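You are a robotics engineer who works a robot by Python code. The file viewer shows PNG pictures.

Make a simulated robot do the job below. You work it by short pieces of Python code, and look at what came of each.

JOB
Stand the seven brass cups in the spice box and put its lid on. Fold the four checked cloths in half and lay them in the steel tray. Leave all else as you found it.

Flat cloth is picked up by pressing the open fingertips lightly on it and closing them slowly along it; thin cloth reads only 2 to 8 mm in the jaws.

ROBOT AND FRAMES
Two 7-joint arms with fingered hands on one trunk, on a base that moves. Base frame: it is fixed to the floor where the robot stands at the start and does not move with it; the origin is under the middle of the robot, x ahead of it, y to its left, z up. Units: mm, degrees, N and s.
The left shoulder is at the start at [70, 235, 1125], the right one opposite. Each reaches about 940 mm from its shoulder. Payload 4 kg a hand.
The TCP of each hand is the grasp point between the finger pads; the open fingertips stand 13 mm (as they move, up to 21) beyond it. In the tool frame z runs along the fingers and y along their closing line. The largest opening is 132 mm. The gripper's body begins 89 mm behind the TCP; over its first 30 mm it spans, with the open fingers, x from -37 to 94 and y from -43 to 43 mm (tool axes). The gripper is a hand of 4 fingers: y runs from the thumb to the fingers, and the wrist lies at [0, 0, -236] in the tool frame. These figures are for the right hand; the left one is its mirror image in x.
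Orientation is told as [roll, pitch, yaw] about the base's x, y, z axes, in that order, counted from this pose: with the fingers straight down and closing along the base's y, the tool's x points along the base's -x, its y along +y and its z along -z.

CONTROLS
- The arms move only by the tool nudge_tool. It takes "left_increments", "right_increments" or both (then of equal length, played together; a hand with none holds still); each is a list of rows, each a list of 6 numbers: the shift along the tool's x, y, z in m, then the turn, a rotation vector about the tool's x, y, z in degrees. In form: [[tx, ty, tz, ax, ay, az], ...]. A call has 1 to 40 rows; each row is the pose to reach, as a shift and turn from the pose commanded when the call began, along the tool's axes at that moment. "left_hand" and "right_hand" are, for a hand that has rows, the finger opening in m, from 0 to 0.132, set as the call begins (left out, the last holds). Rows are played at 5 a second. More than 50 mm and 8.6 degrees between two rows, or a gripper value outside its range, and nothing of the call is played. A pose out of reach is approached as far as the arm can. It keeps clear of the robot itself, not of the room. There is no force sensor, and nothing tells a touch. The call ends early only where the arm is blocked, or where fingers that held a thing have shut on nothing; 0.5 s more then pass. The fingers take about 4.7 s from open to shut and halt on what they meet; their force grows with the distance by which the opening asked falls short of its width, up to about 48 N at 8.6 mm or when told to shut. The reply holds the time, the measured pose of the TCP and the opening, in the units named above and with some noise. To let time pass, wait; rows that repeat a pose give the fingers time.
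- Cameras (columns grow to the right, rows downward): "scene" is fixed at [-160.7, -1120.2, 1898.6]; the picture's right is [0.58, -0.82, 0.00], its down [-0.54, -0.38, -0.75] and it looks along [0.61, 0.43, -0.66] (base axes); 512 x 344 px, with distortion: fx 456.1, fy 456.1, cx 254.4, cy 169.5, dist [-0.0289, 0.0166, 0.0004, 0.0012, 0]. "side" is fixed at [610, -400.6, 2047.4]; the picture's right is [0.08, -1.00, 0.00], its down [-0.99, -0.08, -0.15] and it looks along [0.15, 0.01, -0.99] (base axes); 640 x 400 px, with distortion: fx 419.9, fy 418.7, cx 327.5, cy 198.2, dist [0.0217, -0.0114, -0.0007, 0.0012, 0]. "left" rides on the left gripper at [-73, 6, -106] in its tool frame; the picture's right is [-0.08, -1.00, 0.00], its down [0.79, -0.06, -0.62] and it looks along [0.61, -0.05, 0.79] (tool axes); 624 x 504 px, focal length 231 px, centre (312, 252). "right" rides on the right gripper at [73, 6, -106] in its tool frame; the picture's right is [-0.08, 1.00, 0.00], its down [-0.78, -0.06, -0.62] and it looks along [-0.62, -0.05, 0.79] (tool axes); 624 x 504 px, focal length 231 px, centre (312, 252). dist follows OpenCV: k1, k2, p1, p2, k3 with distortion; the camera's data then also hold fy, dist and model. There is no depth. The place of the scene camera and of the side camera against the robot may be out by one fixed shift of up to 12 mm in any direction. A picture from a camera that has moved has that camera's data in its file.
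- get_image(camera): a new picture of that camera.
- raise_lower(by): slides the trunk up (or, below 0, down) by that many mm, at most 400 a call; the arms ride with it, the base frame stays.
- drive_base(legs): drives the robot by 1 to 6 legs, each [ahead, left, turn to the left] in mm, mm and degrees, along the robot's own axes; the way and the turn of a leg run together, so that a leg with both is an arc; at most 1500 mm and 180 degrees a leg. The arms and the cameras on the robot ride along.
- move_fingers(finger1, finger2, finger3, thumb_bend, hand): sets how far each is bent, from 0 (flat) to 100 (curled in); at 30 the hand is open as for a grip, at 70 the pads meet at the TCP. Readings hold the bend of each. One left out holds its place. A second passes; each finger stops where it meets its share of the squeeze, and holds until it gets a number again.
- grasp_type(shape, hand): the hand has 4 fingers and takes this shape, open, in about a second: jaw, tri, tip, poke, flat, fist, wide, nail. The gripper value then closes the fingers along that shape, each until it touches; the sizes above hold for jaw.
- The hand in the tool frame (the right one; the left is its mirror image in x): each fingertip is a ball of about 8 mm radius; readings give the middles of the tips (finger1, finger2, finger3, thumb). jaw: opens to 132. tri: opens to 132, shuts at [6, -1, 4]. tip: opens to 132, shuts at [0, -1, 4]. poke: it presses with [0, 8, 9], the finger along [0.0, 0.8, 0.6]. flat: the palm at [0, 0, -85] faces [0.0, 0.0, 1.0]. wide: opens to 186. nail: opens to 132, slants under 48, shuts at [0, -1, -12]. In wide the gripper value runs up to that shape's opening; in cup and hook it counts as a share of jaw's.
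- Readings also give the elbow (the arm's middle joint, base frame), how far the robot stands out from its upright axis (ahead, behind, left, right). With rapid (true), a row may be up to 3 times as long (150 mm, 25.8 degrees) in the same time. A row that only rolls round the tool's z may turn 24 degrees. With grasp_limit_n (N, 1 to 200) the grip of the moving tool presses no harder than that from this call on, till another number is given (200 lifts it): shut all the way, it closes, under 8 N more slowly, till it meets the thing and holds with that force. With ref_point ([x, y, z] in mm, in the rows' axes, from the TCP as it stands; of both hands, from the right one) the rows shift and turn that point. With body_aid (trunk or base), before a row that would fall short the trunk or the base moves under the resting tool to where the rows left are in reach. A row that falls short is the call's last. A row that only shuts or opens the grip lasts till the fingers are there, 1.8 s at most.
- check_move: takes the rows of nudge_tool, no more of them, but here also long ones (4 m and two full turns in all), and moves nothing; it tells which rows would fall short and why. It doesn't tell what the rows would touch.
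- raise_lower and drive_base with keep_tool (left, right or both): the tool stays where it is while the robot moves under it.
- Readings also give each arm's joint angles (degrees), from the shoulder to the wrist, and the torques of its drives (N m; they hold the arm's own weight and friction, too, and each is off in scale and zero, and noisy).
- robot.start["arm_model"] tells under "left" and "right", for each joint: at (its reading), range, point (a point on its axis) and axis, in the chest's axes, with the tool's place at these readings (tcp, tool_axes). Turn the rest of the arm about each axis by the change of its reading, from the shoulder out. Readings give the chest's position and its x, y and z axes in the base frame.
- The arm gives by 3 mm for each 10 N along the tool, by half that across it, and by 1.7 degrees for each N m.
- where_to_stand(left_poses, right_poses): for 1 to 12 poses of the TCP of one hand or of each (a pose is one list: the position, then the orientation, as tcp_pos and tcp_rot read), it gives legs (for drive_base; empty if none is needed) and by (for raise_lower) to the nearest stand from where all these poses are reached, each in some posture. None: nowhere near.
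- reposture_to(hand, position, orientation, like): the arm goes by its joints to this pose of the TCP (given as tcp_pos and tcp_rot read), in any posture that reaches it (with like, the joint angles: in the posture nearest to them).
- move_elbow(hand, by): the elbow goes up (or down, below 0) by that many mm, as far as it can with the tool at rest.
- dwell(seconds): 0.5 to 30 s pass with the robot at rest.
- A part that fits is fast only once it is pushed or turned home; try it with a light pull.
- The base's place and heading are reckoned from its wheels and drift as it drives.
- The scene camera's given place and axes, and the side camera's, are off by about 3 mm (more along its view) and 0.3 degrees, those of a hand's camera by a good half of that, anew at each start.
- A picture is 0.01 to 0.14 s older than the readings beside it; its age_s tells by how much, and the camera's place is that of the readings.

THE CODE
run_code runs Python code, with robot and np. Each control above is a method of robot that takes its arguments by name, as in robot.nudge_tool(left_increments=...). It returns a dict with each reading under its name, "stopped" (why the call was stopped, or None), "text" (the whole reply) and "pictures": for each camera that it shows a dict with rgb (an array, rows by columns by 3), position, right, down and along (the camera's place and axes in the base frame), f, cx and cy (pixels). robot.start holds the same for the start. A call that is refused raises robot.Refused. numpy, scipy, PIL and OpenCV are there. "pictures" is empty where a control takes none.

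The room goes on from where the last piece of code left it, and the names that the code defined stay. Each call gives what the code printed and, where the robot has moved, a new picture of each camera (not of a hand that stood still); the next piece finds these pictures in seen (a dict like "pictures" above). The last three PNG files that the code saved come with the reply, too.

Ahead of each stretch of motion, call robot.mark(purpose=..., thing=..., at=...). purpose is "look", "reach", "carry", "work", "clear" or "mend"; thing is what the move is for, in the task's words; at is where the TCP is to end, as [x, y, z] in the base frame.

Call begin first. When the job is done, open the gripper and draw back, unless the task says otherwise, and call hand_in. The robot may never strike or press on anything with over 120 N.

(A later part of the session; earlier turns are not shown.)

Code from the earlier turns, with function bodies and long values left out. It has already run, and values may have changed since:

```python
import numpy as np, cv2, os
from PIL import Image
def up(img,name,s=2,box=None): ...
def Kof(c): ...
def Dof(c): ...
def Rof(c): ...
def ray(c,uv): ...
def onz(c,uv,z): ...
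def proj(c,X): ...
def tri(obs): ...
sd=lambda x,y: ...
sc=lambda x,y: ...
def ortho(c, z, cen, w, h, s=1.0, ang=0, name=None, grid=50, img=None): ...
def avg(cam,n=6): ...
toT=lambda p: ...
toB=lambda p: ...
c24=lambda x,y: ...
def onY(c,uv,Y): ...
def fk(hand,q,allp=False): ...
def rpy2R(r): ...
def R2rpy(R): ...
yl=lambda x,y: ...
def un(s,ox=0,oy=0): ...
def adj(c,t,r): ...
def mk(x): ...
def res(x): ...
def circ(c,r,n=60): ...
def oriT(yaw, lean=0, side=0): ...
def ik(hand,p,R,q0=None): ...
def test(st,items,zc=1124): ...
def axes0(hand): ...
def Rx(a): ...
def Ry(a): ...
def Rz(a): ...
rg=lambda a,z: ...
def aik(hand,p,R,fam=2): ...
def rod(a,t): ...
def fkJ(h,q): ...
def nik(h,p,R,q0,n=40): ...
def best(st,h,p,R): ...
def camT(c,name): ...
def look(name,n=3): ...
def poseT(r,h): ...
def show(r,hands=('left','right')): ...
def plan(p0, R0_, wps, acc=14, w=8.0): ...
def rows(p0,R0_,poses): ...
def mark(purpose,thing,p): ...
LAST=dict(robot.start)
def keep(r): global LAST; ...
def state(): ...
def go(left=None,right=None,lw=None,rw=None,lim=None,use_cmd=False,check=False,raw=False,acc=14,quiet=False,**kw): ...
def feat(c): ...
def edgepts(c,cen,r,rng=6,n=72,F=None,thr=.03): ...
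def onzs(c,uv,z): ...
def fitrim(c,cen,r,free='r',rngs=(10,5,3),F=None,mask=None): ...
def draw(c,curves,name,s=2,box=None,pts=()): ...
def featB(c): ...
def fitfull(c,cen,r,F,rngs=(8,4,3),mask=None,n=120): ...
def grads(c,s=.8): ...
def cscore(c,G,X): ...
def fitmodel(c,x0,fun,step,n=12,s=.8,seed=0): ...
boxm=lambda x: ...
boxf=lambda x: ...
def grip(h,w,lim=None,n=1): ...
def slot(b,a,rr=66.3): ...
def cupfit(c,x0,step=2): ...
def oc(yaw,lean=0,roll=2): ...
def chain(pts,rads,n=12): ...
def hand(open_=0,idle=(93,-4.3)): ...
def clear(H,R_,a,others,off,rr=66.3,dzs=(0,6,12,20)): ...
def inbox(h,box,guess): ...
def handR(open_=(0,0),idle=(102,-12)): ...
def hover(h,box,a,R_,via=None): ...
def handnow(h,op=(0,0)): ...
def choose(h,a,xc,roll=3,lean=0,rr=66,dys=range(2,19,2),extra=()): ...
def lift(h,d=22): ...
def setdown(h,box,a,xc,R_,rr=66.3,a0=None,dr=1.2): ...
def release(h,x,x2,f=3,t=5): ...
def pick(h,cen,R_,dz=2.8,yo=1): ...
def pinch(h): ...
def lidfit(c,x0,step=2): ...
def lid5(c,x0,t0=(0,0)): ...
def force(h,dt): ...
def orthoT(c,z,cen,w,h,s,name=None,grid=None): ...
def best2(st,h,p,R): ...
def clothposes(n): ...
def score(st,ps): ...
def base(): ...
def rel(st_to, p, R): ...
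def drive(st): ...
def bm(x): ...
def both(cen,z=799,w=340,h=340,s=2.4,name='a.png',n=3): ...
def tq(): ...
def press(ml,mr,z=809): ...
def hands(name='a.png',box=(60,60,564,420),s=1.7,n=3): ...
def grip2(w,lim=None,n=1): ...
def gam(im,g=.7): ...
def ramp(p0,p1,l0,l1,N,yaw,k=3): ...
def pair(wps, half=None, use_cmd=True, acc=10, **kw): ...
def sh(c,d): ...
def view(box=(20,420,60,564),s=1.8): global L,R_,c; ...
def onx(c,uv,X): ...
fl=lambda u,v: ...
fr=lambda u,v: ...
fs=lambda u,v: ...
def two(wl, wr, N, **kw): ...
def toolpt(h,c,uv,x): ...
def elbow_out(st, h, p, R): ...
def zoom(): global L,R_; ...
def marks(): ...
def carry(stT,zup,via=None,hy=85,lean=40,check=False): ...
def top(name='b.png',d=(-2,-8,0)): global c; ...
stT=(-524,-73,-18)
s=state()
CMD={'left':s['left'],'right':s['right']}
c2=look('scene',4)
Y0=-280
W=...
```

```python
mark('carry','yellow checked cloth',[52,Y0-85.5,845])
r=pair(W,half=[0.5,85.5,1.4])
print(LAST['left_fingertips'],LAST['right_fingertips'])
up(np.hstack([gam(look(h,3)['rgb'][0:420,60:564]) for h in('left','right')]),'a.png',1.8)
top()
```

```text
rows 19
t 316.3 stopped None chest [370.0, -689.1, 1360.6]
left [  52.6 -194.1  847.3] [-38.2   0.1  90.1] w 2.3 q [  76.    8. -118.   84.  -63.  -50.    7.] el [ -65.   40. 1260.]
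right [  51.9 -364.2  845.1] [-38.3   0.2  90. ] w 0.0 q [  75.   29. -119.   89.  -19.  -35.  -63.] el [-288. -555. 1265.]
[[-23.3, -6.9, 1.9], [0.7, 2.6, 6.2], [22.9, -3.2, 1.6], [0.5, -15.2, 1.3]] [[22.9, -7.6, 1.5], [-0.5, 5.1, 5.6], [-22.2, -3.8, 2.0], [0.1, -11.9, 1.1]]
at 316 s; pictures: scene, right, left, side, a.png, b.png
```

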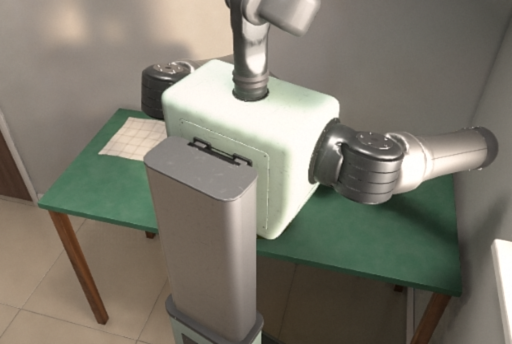

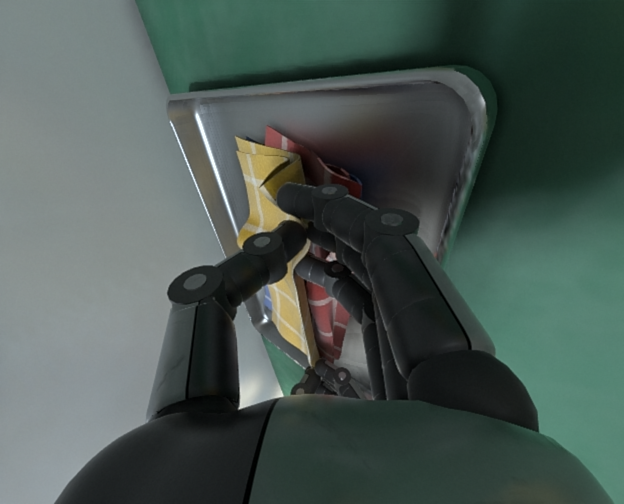

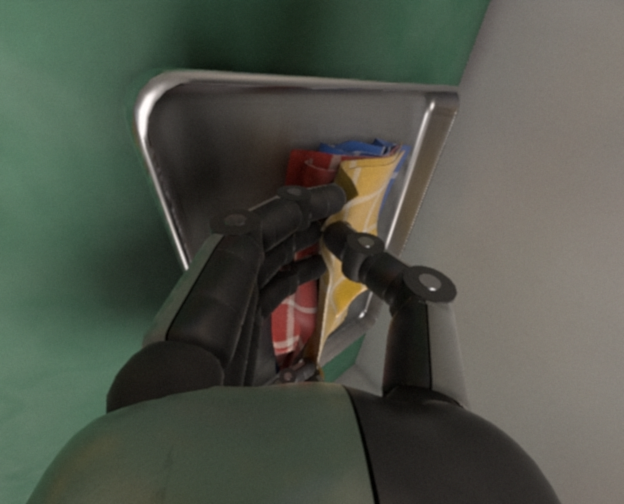

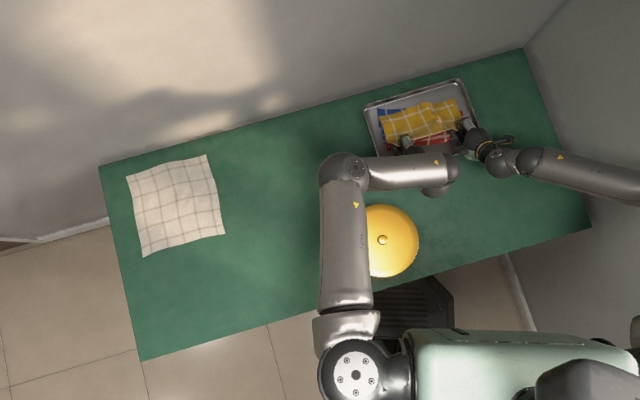

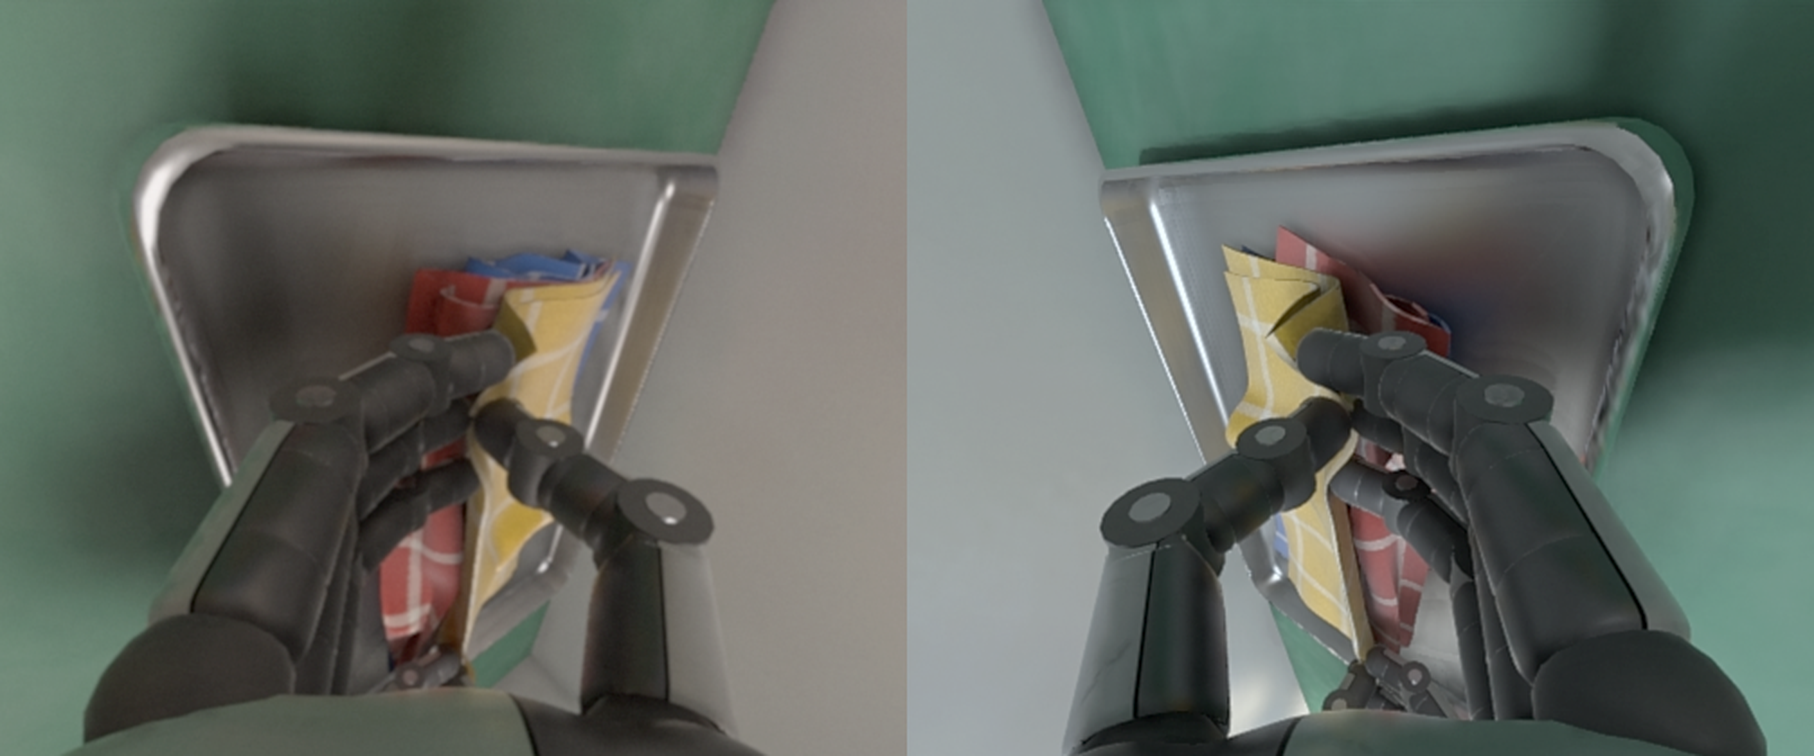

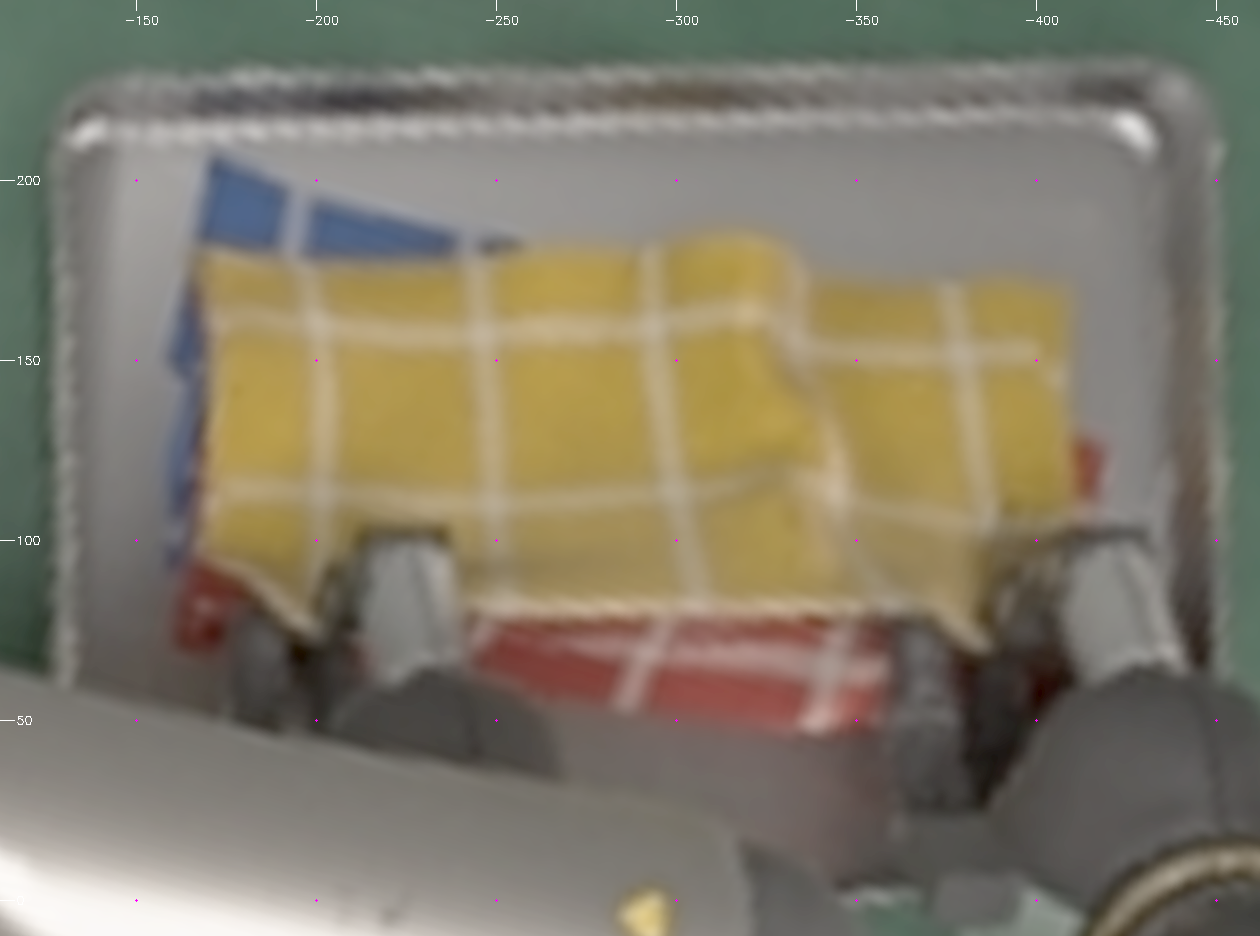

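```python
mark('clear','yellow checked cloth',[10,Y0-88,905])
r=pair([([46,Y0,845],None,3,1),([30,Y0,847],oriT(90,30),7,6),([12,Y0,905],oriT(90,25),22)],half=[0.5,92,1.4],lw=18,rw=18)
up(np.hstack([gam(look(h,3)['rgb'][0:420,60:564]) for h in('left','right')]),'a.png',1.8)
top()
```

```text
rows 10
t 319.5 stopped None chest [370.0, -688.6, 1360.7]
left [  13.3 -185.9  906.3] [-25.3   0.1  89.7] w 17.8 q [  84.   12. -113.   96.  -72.  -33.   13.] el [ -48.   63. 1314.]
right [  12.3 -369.1  903.5] [-25.3   0.1  89.8] w 18.8 q [  84.   32. -112.   97.  -46.  -26.  -49.] el [-287. -568. 1315.]
at 320 s; pictures: scene, right, left, side, a.png, b.png
```

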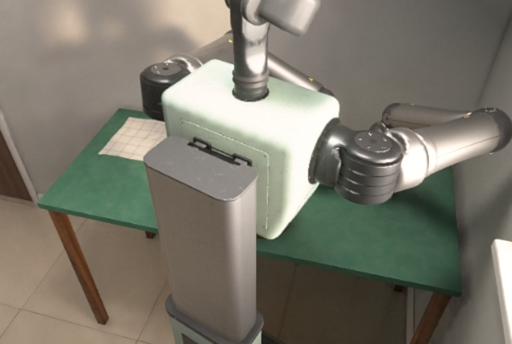

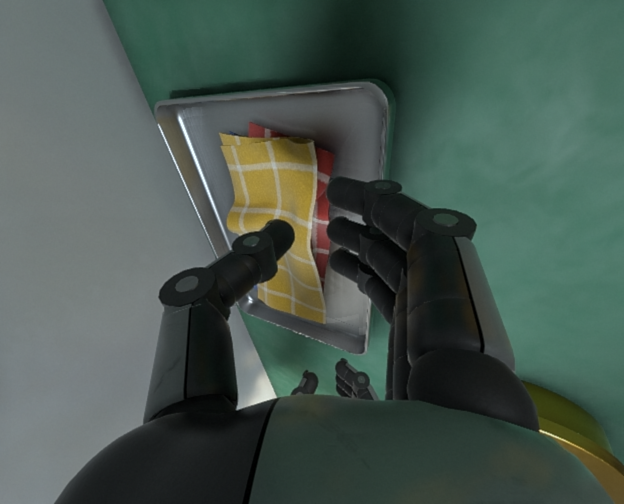

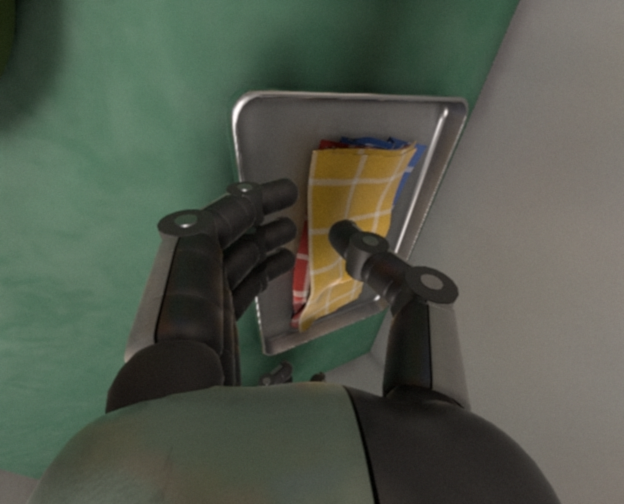

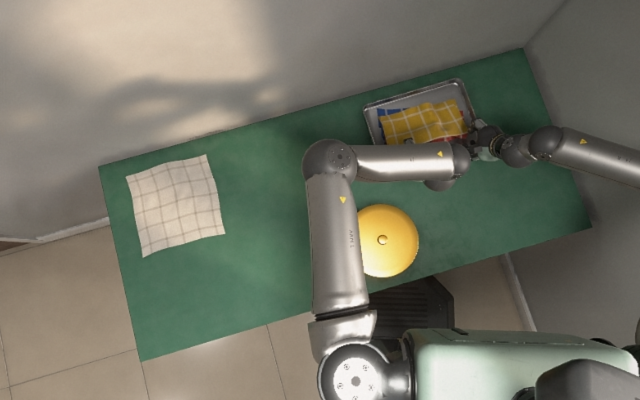

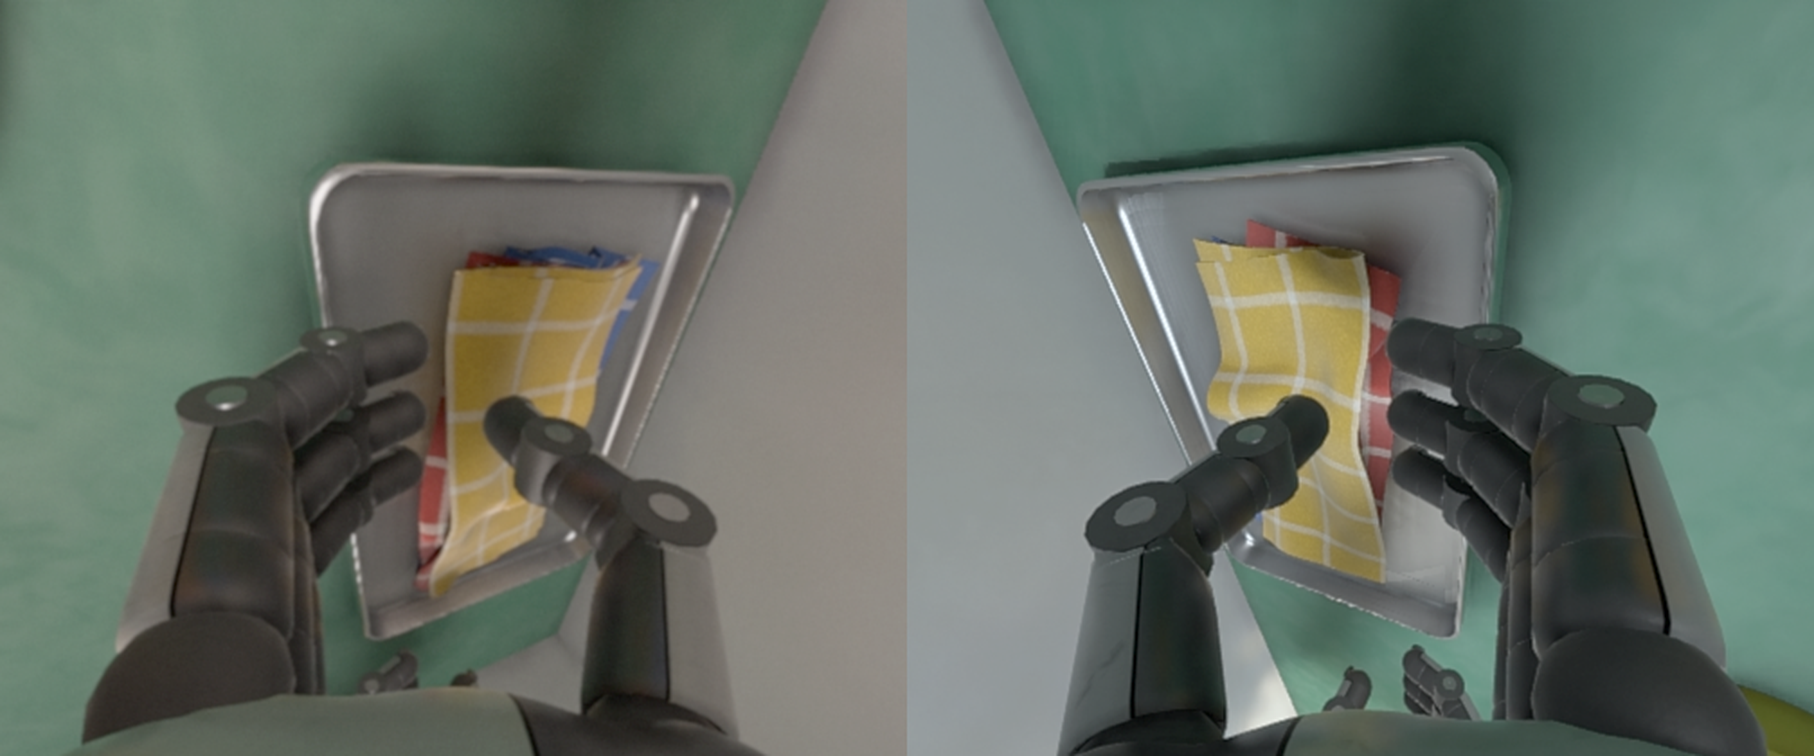

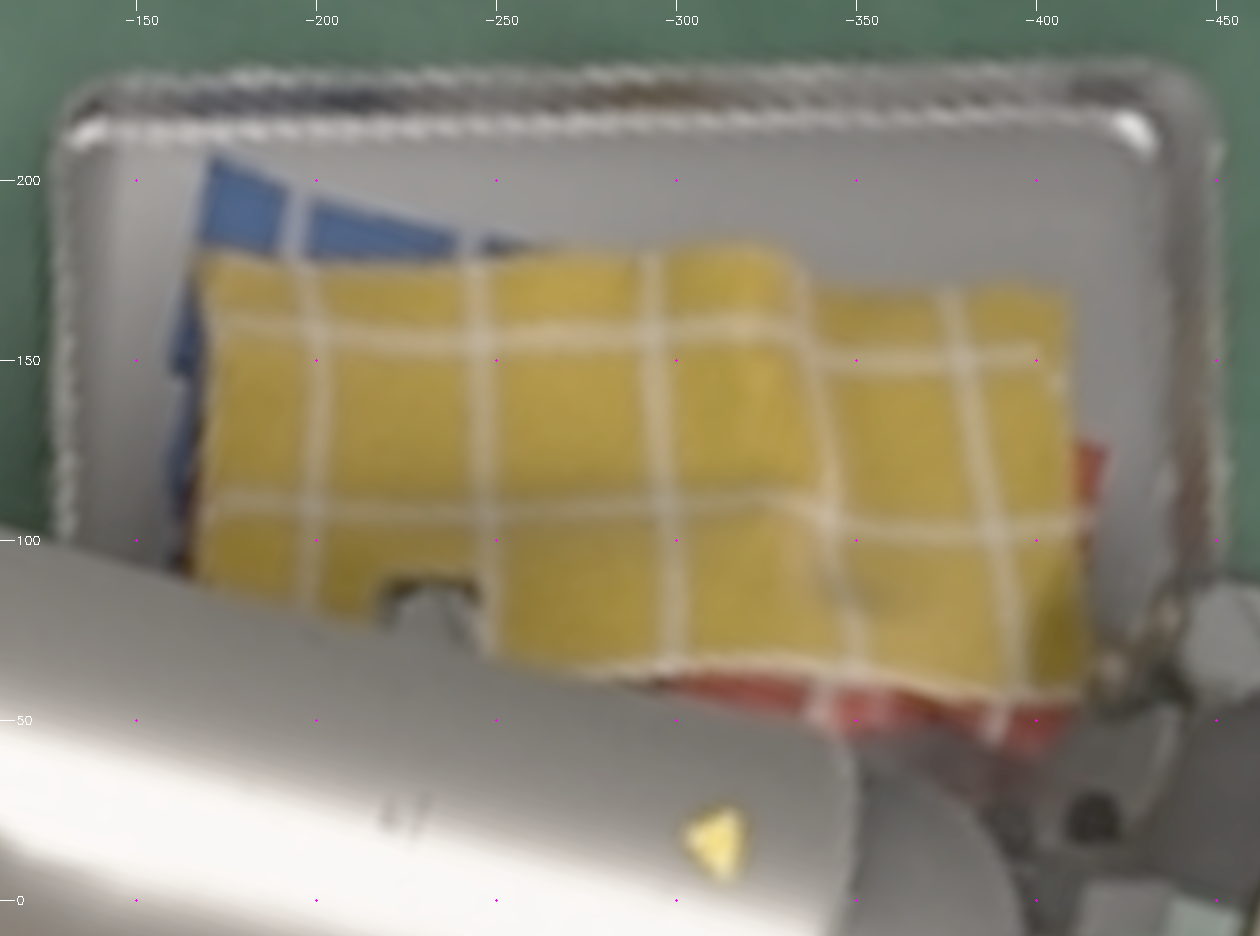

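```python
L=look('left',3);R_=look('right',3)
c=look('side',6);o=orthoT(c,801,(90,500),340,340,2.6,None,50);Image.fromarray(gam(np.asarray(o),.9)).save('a.png')
```

```text
at 320 s; pictures: a.png
```

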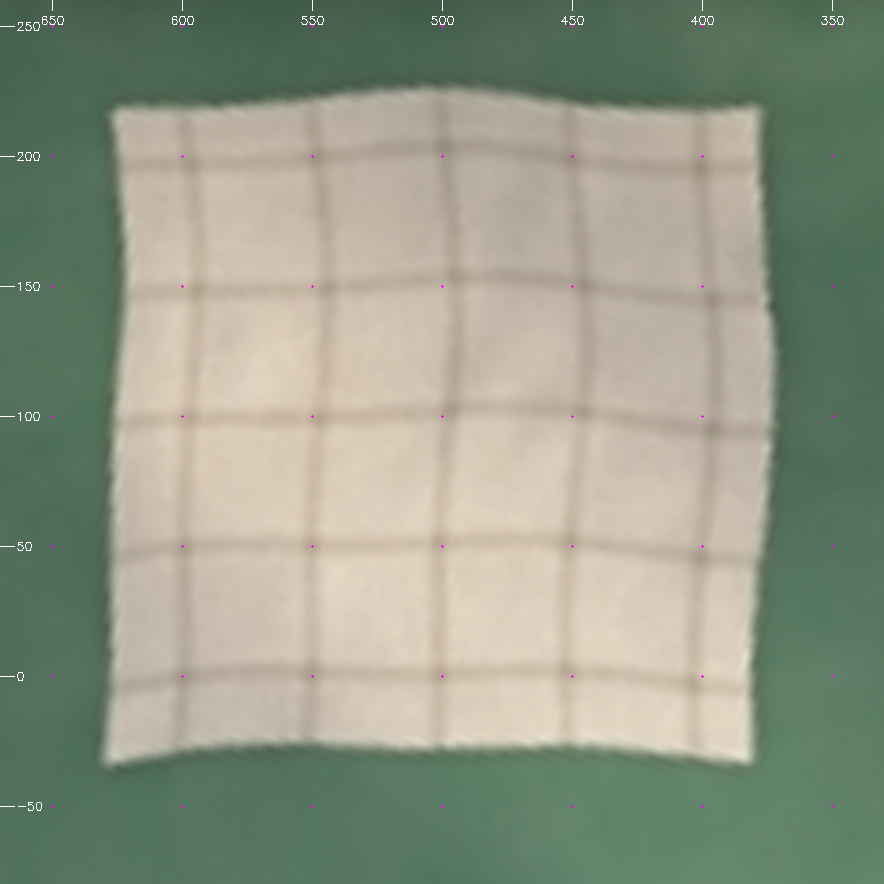

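```python
for a,b in (((312.8,150),(324.4,322.8)),((302.2,331.7),(313.3,141.1))):
    X,e=tri([(L,a),(R_,b)]);print(X.round(),toT(X).round(),e)
for st in [(-489,303,12,1360),(-489,303,12,1330),(-489,303,6,1360),(-489,303,18,1360),(-475,290,12,1360),(-460,270,15,1360),(-460,270,15,1330)]:
    o=[]
    for h,y in(('left',587),('right',403)):
        o.append([best2(st,h,[x,y,z],oriT(90,l))[0] for x,z,l in((76,810,-1),(72,810,-8),(76,850,-6))])
    print(st,o,round(np.hypot(st[0]+4+297,st[1]+7-626)))
```

```text
[  50. -162.  825.] [-637.  524.  825.] [0.6, 0.6]
[  46. -401.  834.] [-724.  303.  834.] [3.4, 3.4]
(-489, 303, 12, 1360) [[24.9, 10.5, 20.4], [20.8, 14.6, 20.0]] 368
(-489, 303, 12, 1330) [[23.9, 19.4, 19.7], [22.2, 18.1, 20.7]] 368
(-489, 303, 6, 1360) [[26.1, 21.8, 21.6], [8.3, 0.1, 6.9]] 368
(-489, 303, 18, 1360) [[13.9, -59.7, 9.0], [24.3, 22.9, 22.6]] 368
(-475, 290, 12, 1360) [[25.4, 19.9, 21.0], [19.8, 14.4, 19.2]] 372
(-460, 270, 15, 1360) [[25.4, 19.8, 20.9], [22.4, 18.6, 21.7]] 384
(-460, 270, 15, 1330) [[24.3, 19.9, 20.2], [22.4, 20.9, 21.4]] 384
at 320 s; pictures: none, as the robot has not moved
```

```python
stW=(-482,296,12)
pl,Rl=rel(stW,[70,590,915],oriT(90,-1));pr,Rr=rel(stW,[70,406,915],oriT(90,-1))
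print(pl.round(),pr.round(),elbow_out((-528.7,-77.2,-17.9,1360.5),'right',pr,Rr))
r=go(left=[(pl,Rl,30)],right=[(pr,Rr,30)],use_cmd=True,check=True)
print({k:v for k,v in LAST.items() if 'stand' in k or 'out' in k})
```

```text
[ 96. -97. 915.] [   5. -257.  915.] (np.float64(21.2), -452, -410)
8 every row is in reach
left fingertips at the last pose, as now bent (base frame): [[941.0, -459.0, 910.0], [937.0, -482.0, 910.0], [933.0, -505.0, 910.0], [972.0, -488.0, 911.0]]
right fingertips at the last pose, as now bent (base frame): [[904.0, -686.0, 910.0], [907.0, -663.0, 910.0], [911.0, -641.0, 910.0], [943.0, -669.0, 912.0]]
{'stands out': [650.0, 290.0, 350.0, 470.0], "left joints allow a turn about the tool's z of": [200.0, -160.0], "right joints allow a turn about the tool's z of": [360.0, -140.0]}
at 320 s; pictures: scene, side
```

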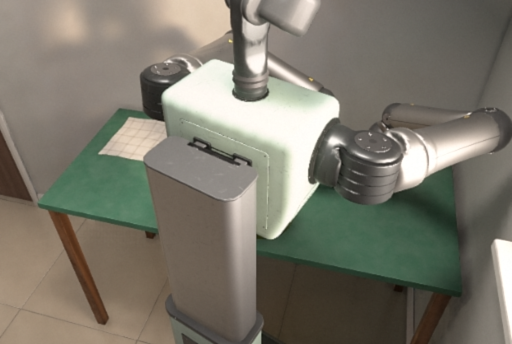

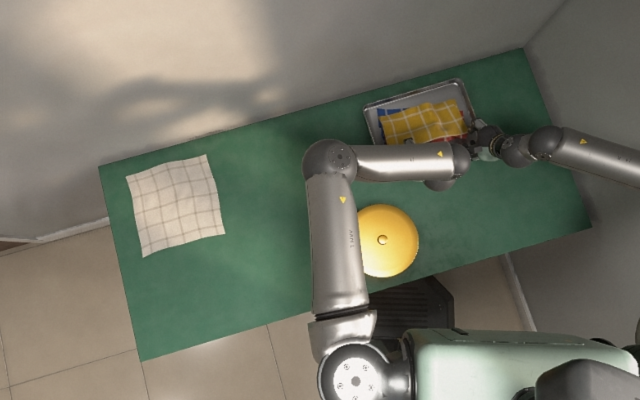

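```python
mark('reach','white checked cloth',[70,406,915])
r=go(left=[(pl,Rl,28)],right=[(pr,Rr,28)],use_cmd=True,lw=60,rw=60,quiet=True)
if not r['stopped']:
    drive(stW)
else: show(LAST)
s=state();CMD={'left':s['left'],'right':s['right']}
both((92,497),z=799,w=340,h=340,s=2.4)
```

```text
t 325.1 stopped None chest [277.5, -317.0, 1360.6]
left [ 62.  600.4 914.1] [ 0.8  0.3 90.8] w 59.1 q [  90.   23. -115.   74.  -66.    7.  -49.] el [-169.  721. 1345.]
right [ 64.2 416.3 914.7] [ 1.1  0.  90.6] w 59.4 q [  84.    5. -105.   68.  -73.    0.  -14.] el [ -27.  160. 1313.]
base [-480.6  297.3   12.7] None
at 325 s; pictures: scene, right, left, side, a.png
```

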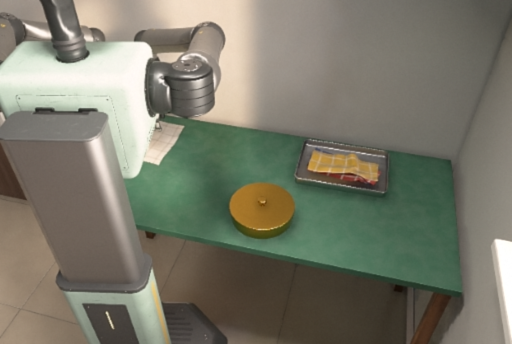

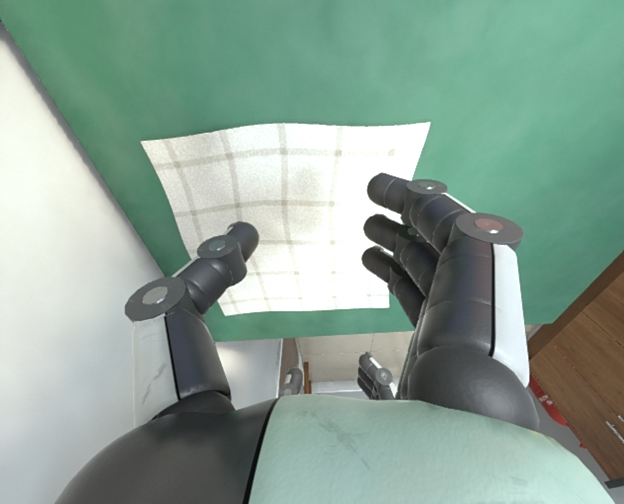

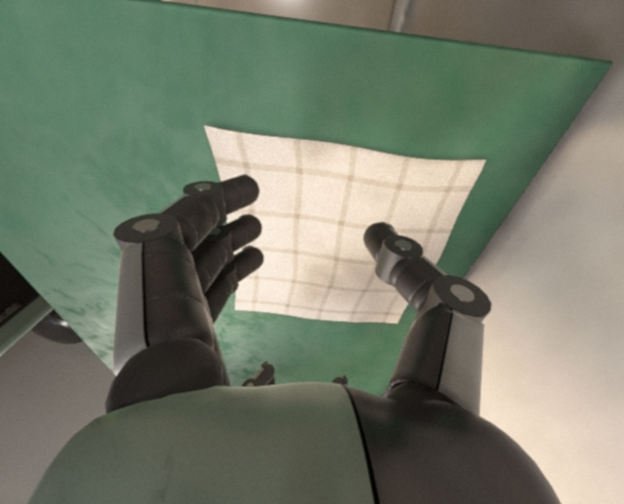

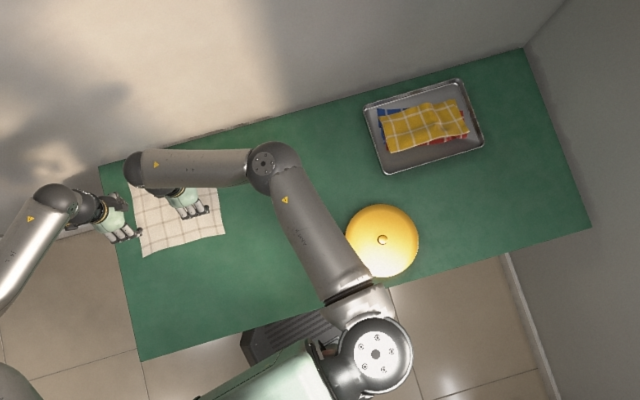

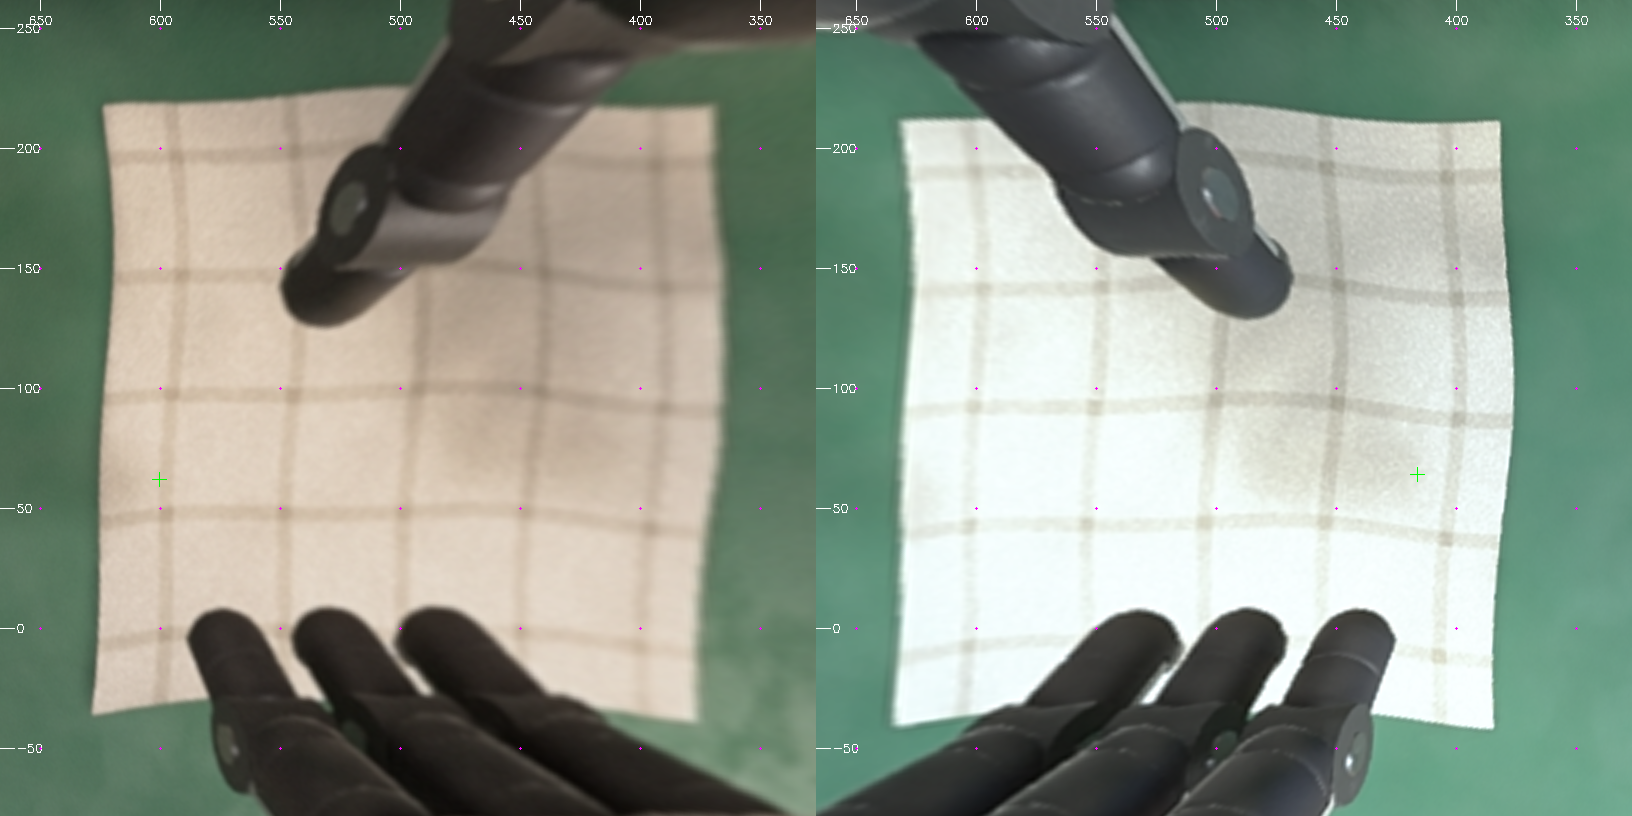

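```python
mark('reach','white checked cloth',[70.5,413,813])
R1=oriT(89,-1.0)
two([([75,589,845],R1),([77.5,588,822],R1),([77.5,588,809.3],R1)],[([69,413,843],R1),([70.5,413,820],R1),([70.5,413,807],R1)],9,lim=15)
print(LAST['left_fingertips'],LAST['right_fingertips'])
marks()
```

```text
rows 9
t 327.3 stopped None chest [275.1, -320.9, 1361.8]
left [ 78.5 587.1 815.2] [ 0.8 -0.1 89.1] w 59.4 q [  78.   12. -120.   54.  -58.    9.  -57.] el [-151.  662. 1277.]
right [ 71.  412.3 812.1] [ 0.6 -0.1 89. ] w 60.1 q [  75.   -2. -115.   52.  -62.    3.  -19.] el [ -49.  191. 1259.]
[[-22.3, 37.9, 4.8], [-0.8, 38.6, 5.4], [23.8, 37.7, 4.3], [-0.4, -39.3, 2.6]] [[22.7, 37.7, 4.5], [-0.7, 38.0, 4.5], [-23.1, 38.3, 5.2], [0.2, -39.0, 3.6]]
at 327 s; pictures: scene, right, left, side, b.png
```

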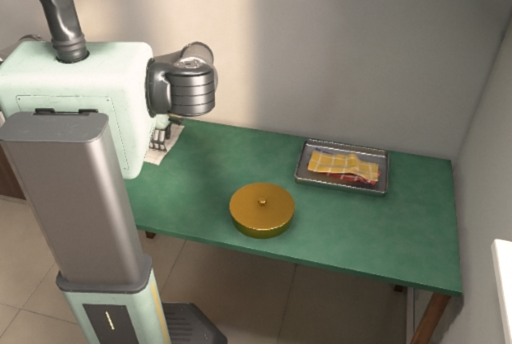

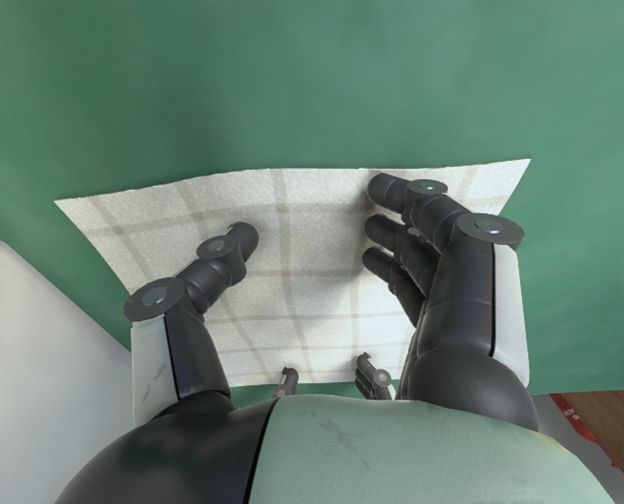

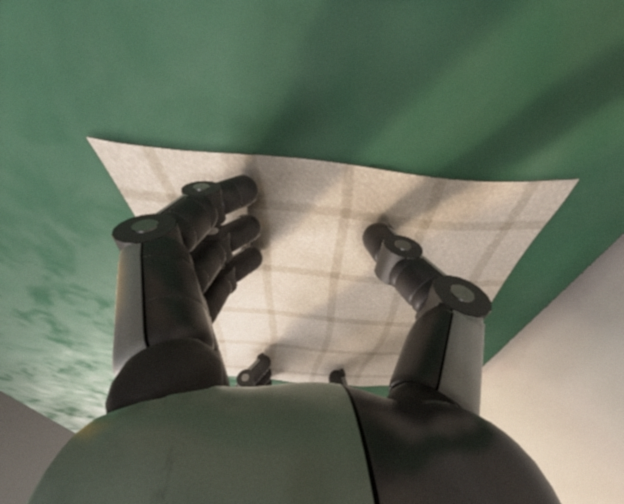

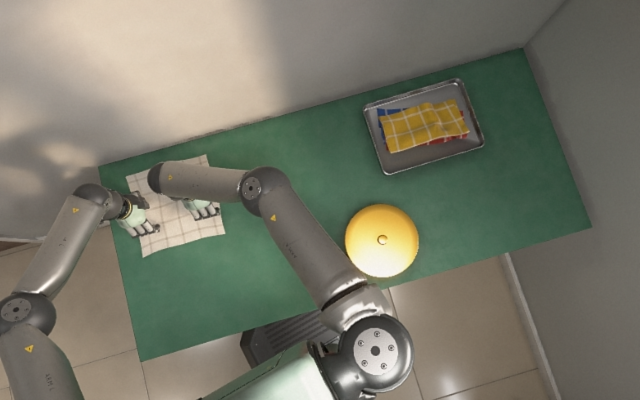

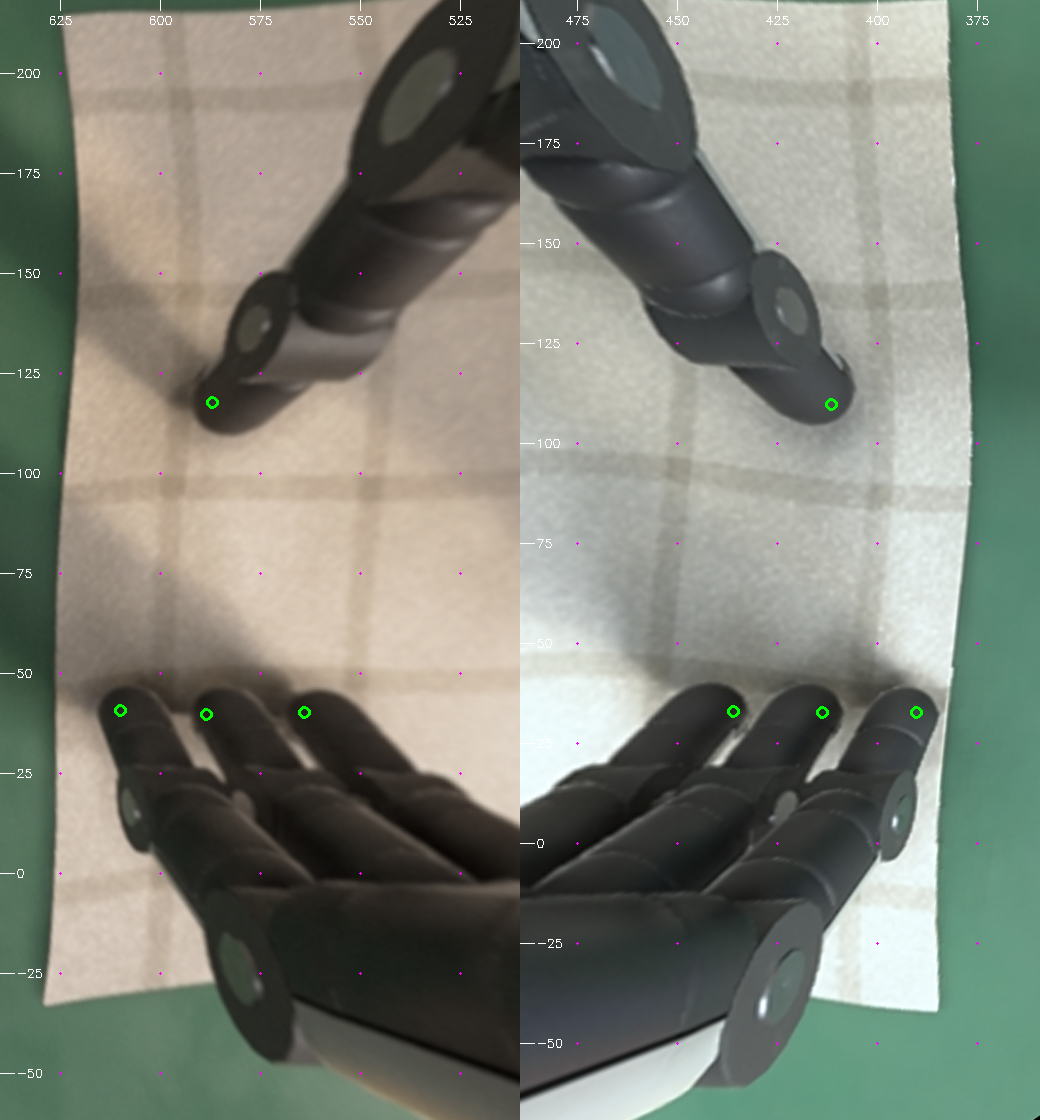

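```python
mark('work','white checked cloth',[70.5,413,813])
pl=CMD['left'][0].copy();pr=CMD['right'][0].copy()
go(left=ramp(pl,pl+[0,0,-.3],-1,-2,5,89),right=ramp(pr,pr+[0,0,-.3],-1,-2,5,89),raw=True,use_cmd=True,lw=32,rw=32,lim=15)
print(LAST['left_fingertips'],LAST['right_fingertips'])
zoom();marks()
```

```text
rows 5
t 329.3 stopped stopped in row 4 (right hand): the held thing left the tool; the commanded pose is now the measured one chest [276.8, -319.2, 1361.1]
left [ 76.1 586.8 814.3] [ 2.1  0.2 88.8] w 24.1 q [  78.   12. -120.   53.  -58.   10.  -58.] el [-150.  659. 1276.]
right [ 68.  412.6 812.2] [ 2.2  0.6 88.7] w 30.0 q [  75.   -3. -115.   50.  -63.    4.  -19.] el [ -51.  197. 1258.]
time_s: 329.3
left_tcp_pos: [695.3, 146.2, 814.3]
left_tcp_rot: [2.1, 0.2, 109.4]
left_gripper_width: 24.1
left_shape: jaw
left_bend: [65.0, 64.0, 63.0, 64.0]
left_fingertips: [[-23.0, 16.8, 4.2], [-0.2, 17.7, 3.4], [22.4, 20.6, 4.1], [0.0, -14.6, 0.7]]
left_joint angles: [78.3, 11.9, -120.1, 52.6, -58.5, 10.5, -57.5]
left_joint torques: [20.55, -0.89, 5.67, -0.62, 0.55, -0.44, 0.07]
left_elbow: [
[[-23.0, 16.8, 4.2], [-0.2, 17.7, 3.4], [22.4, 20.6, 4.1], [0.0, -14.6, 0.7]] [[23.0, 18.2, 5.2], [-0.1, 25.4, 4.3], [-23.2, 25.3, 5.1], [-0.2, -22.1, 1.8]]
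at 330 s; pictures: scene, right, left, side, a.png, b.png
```

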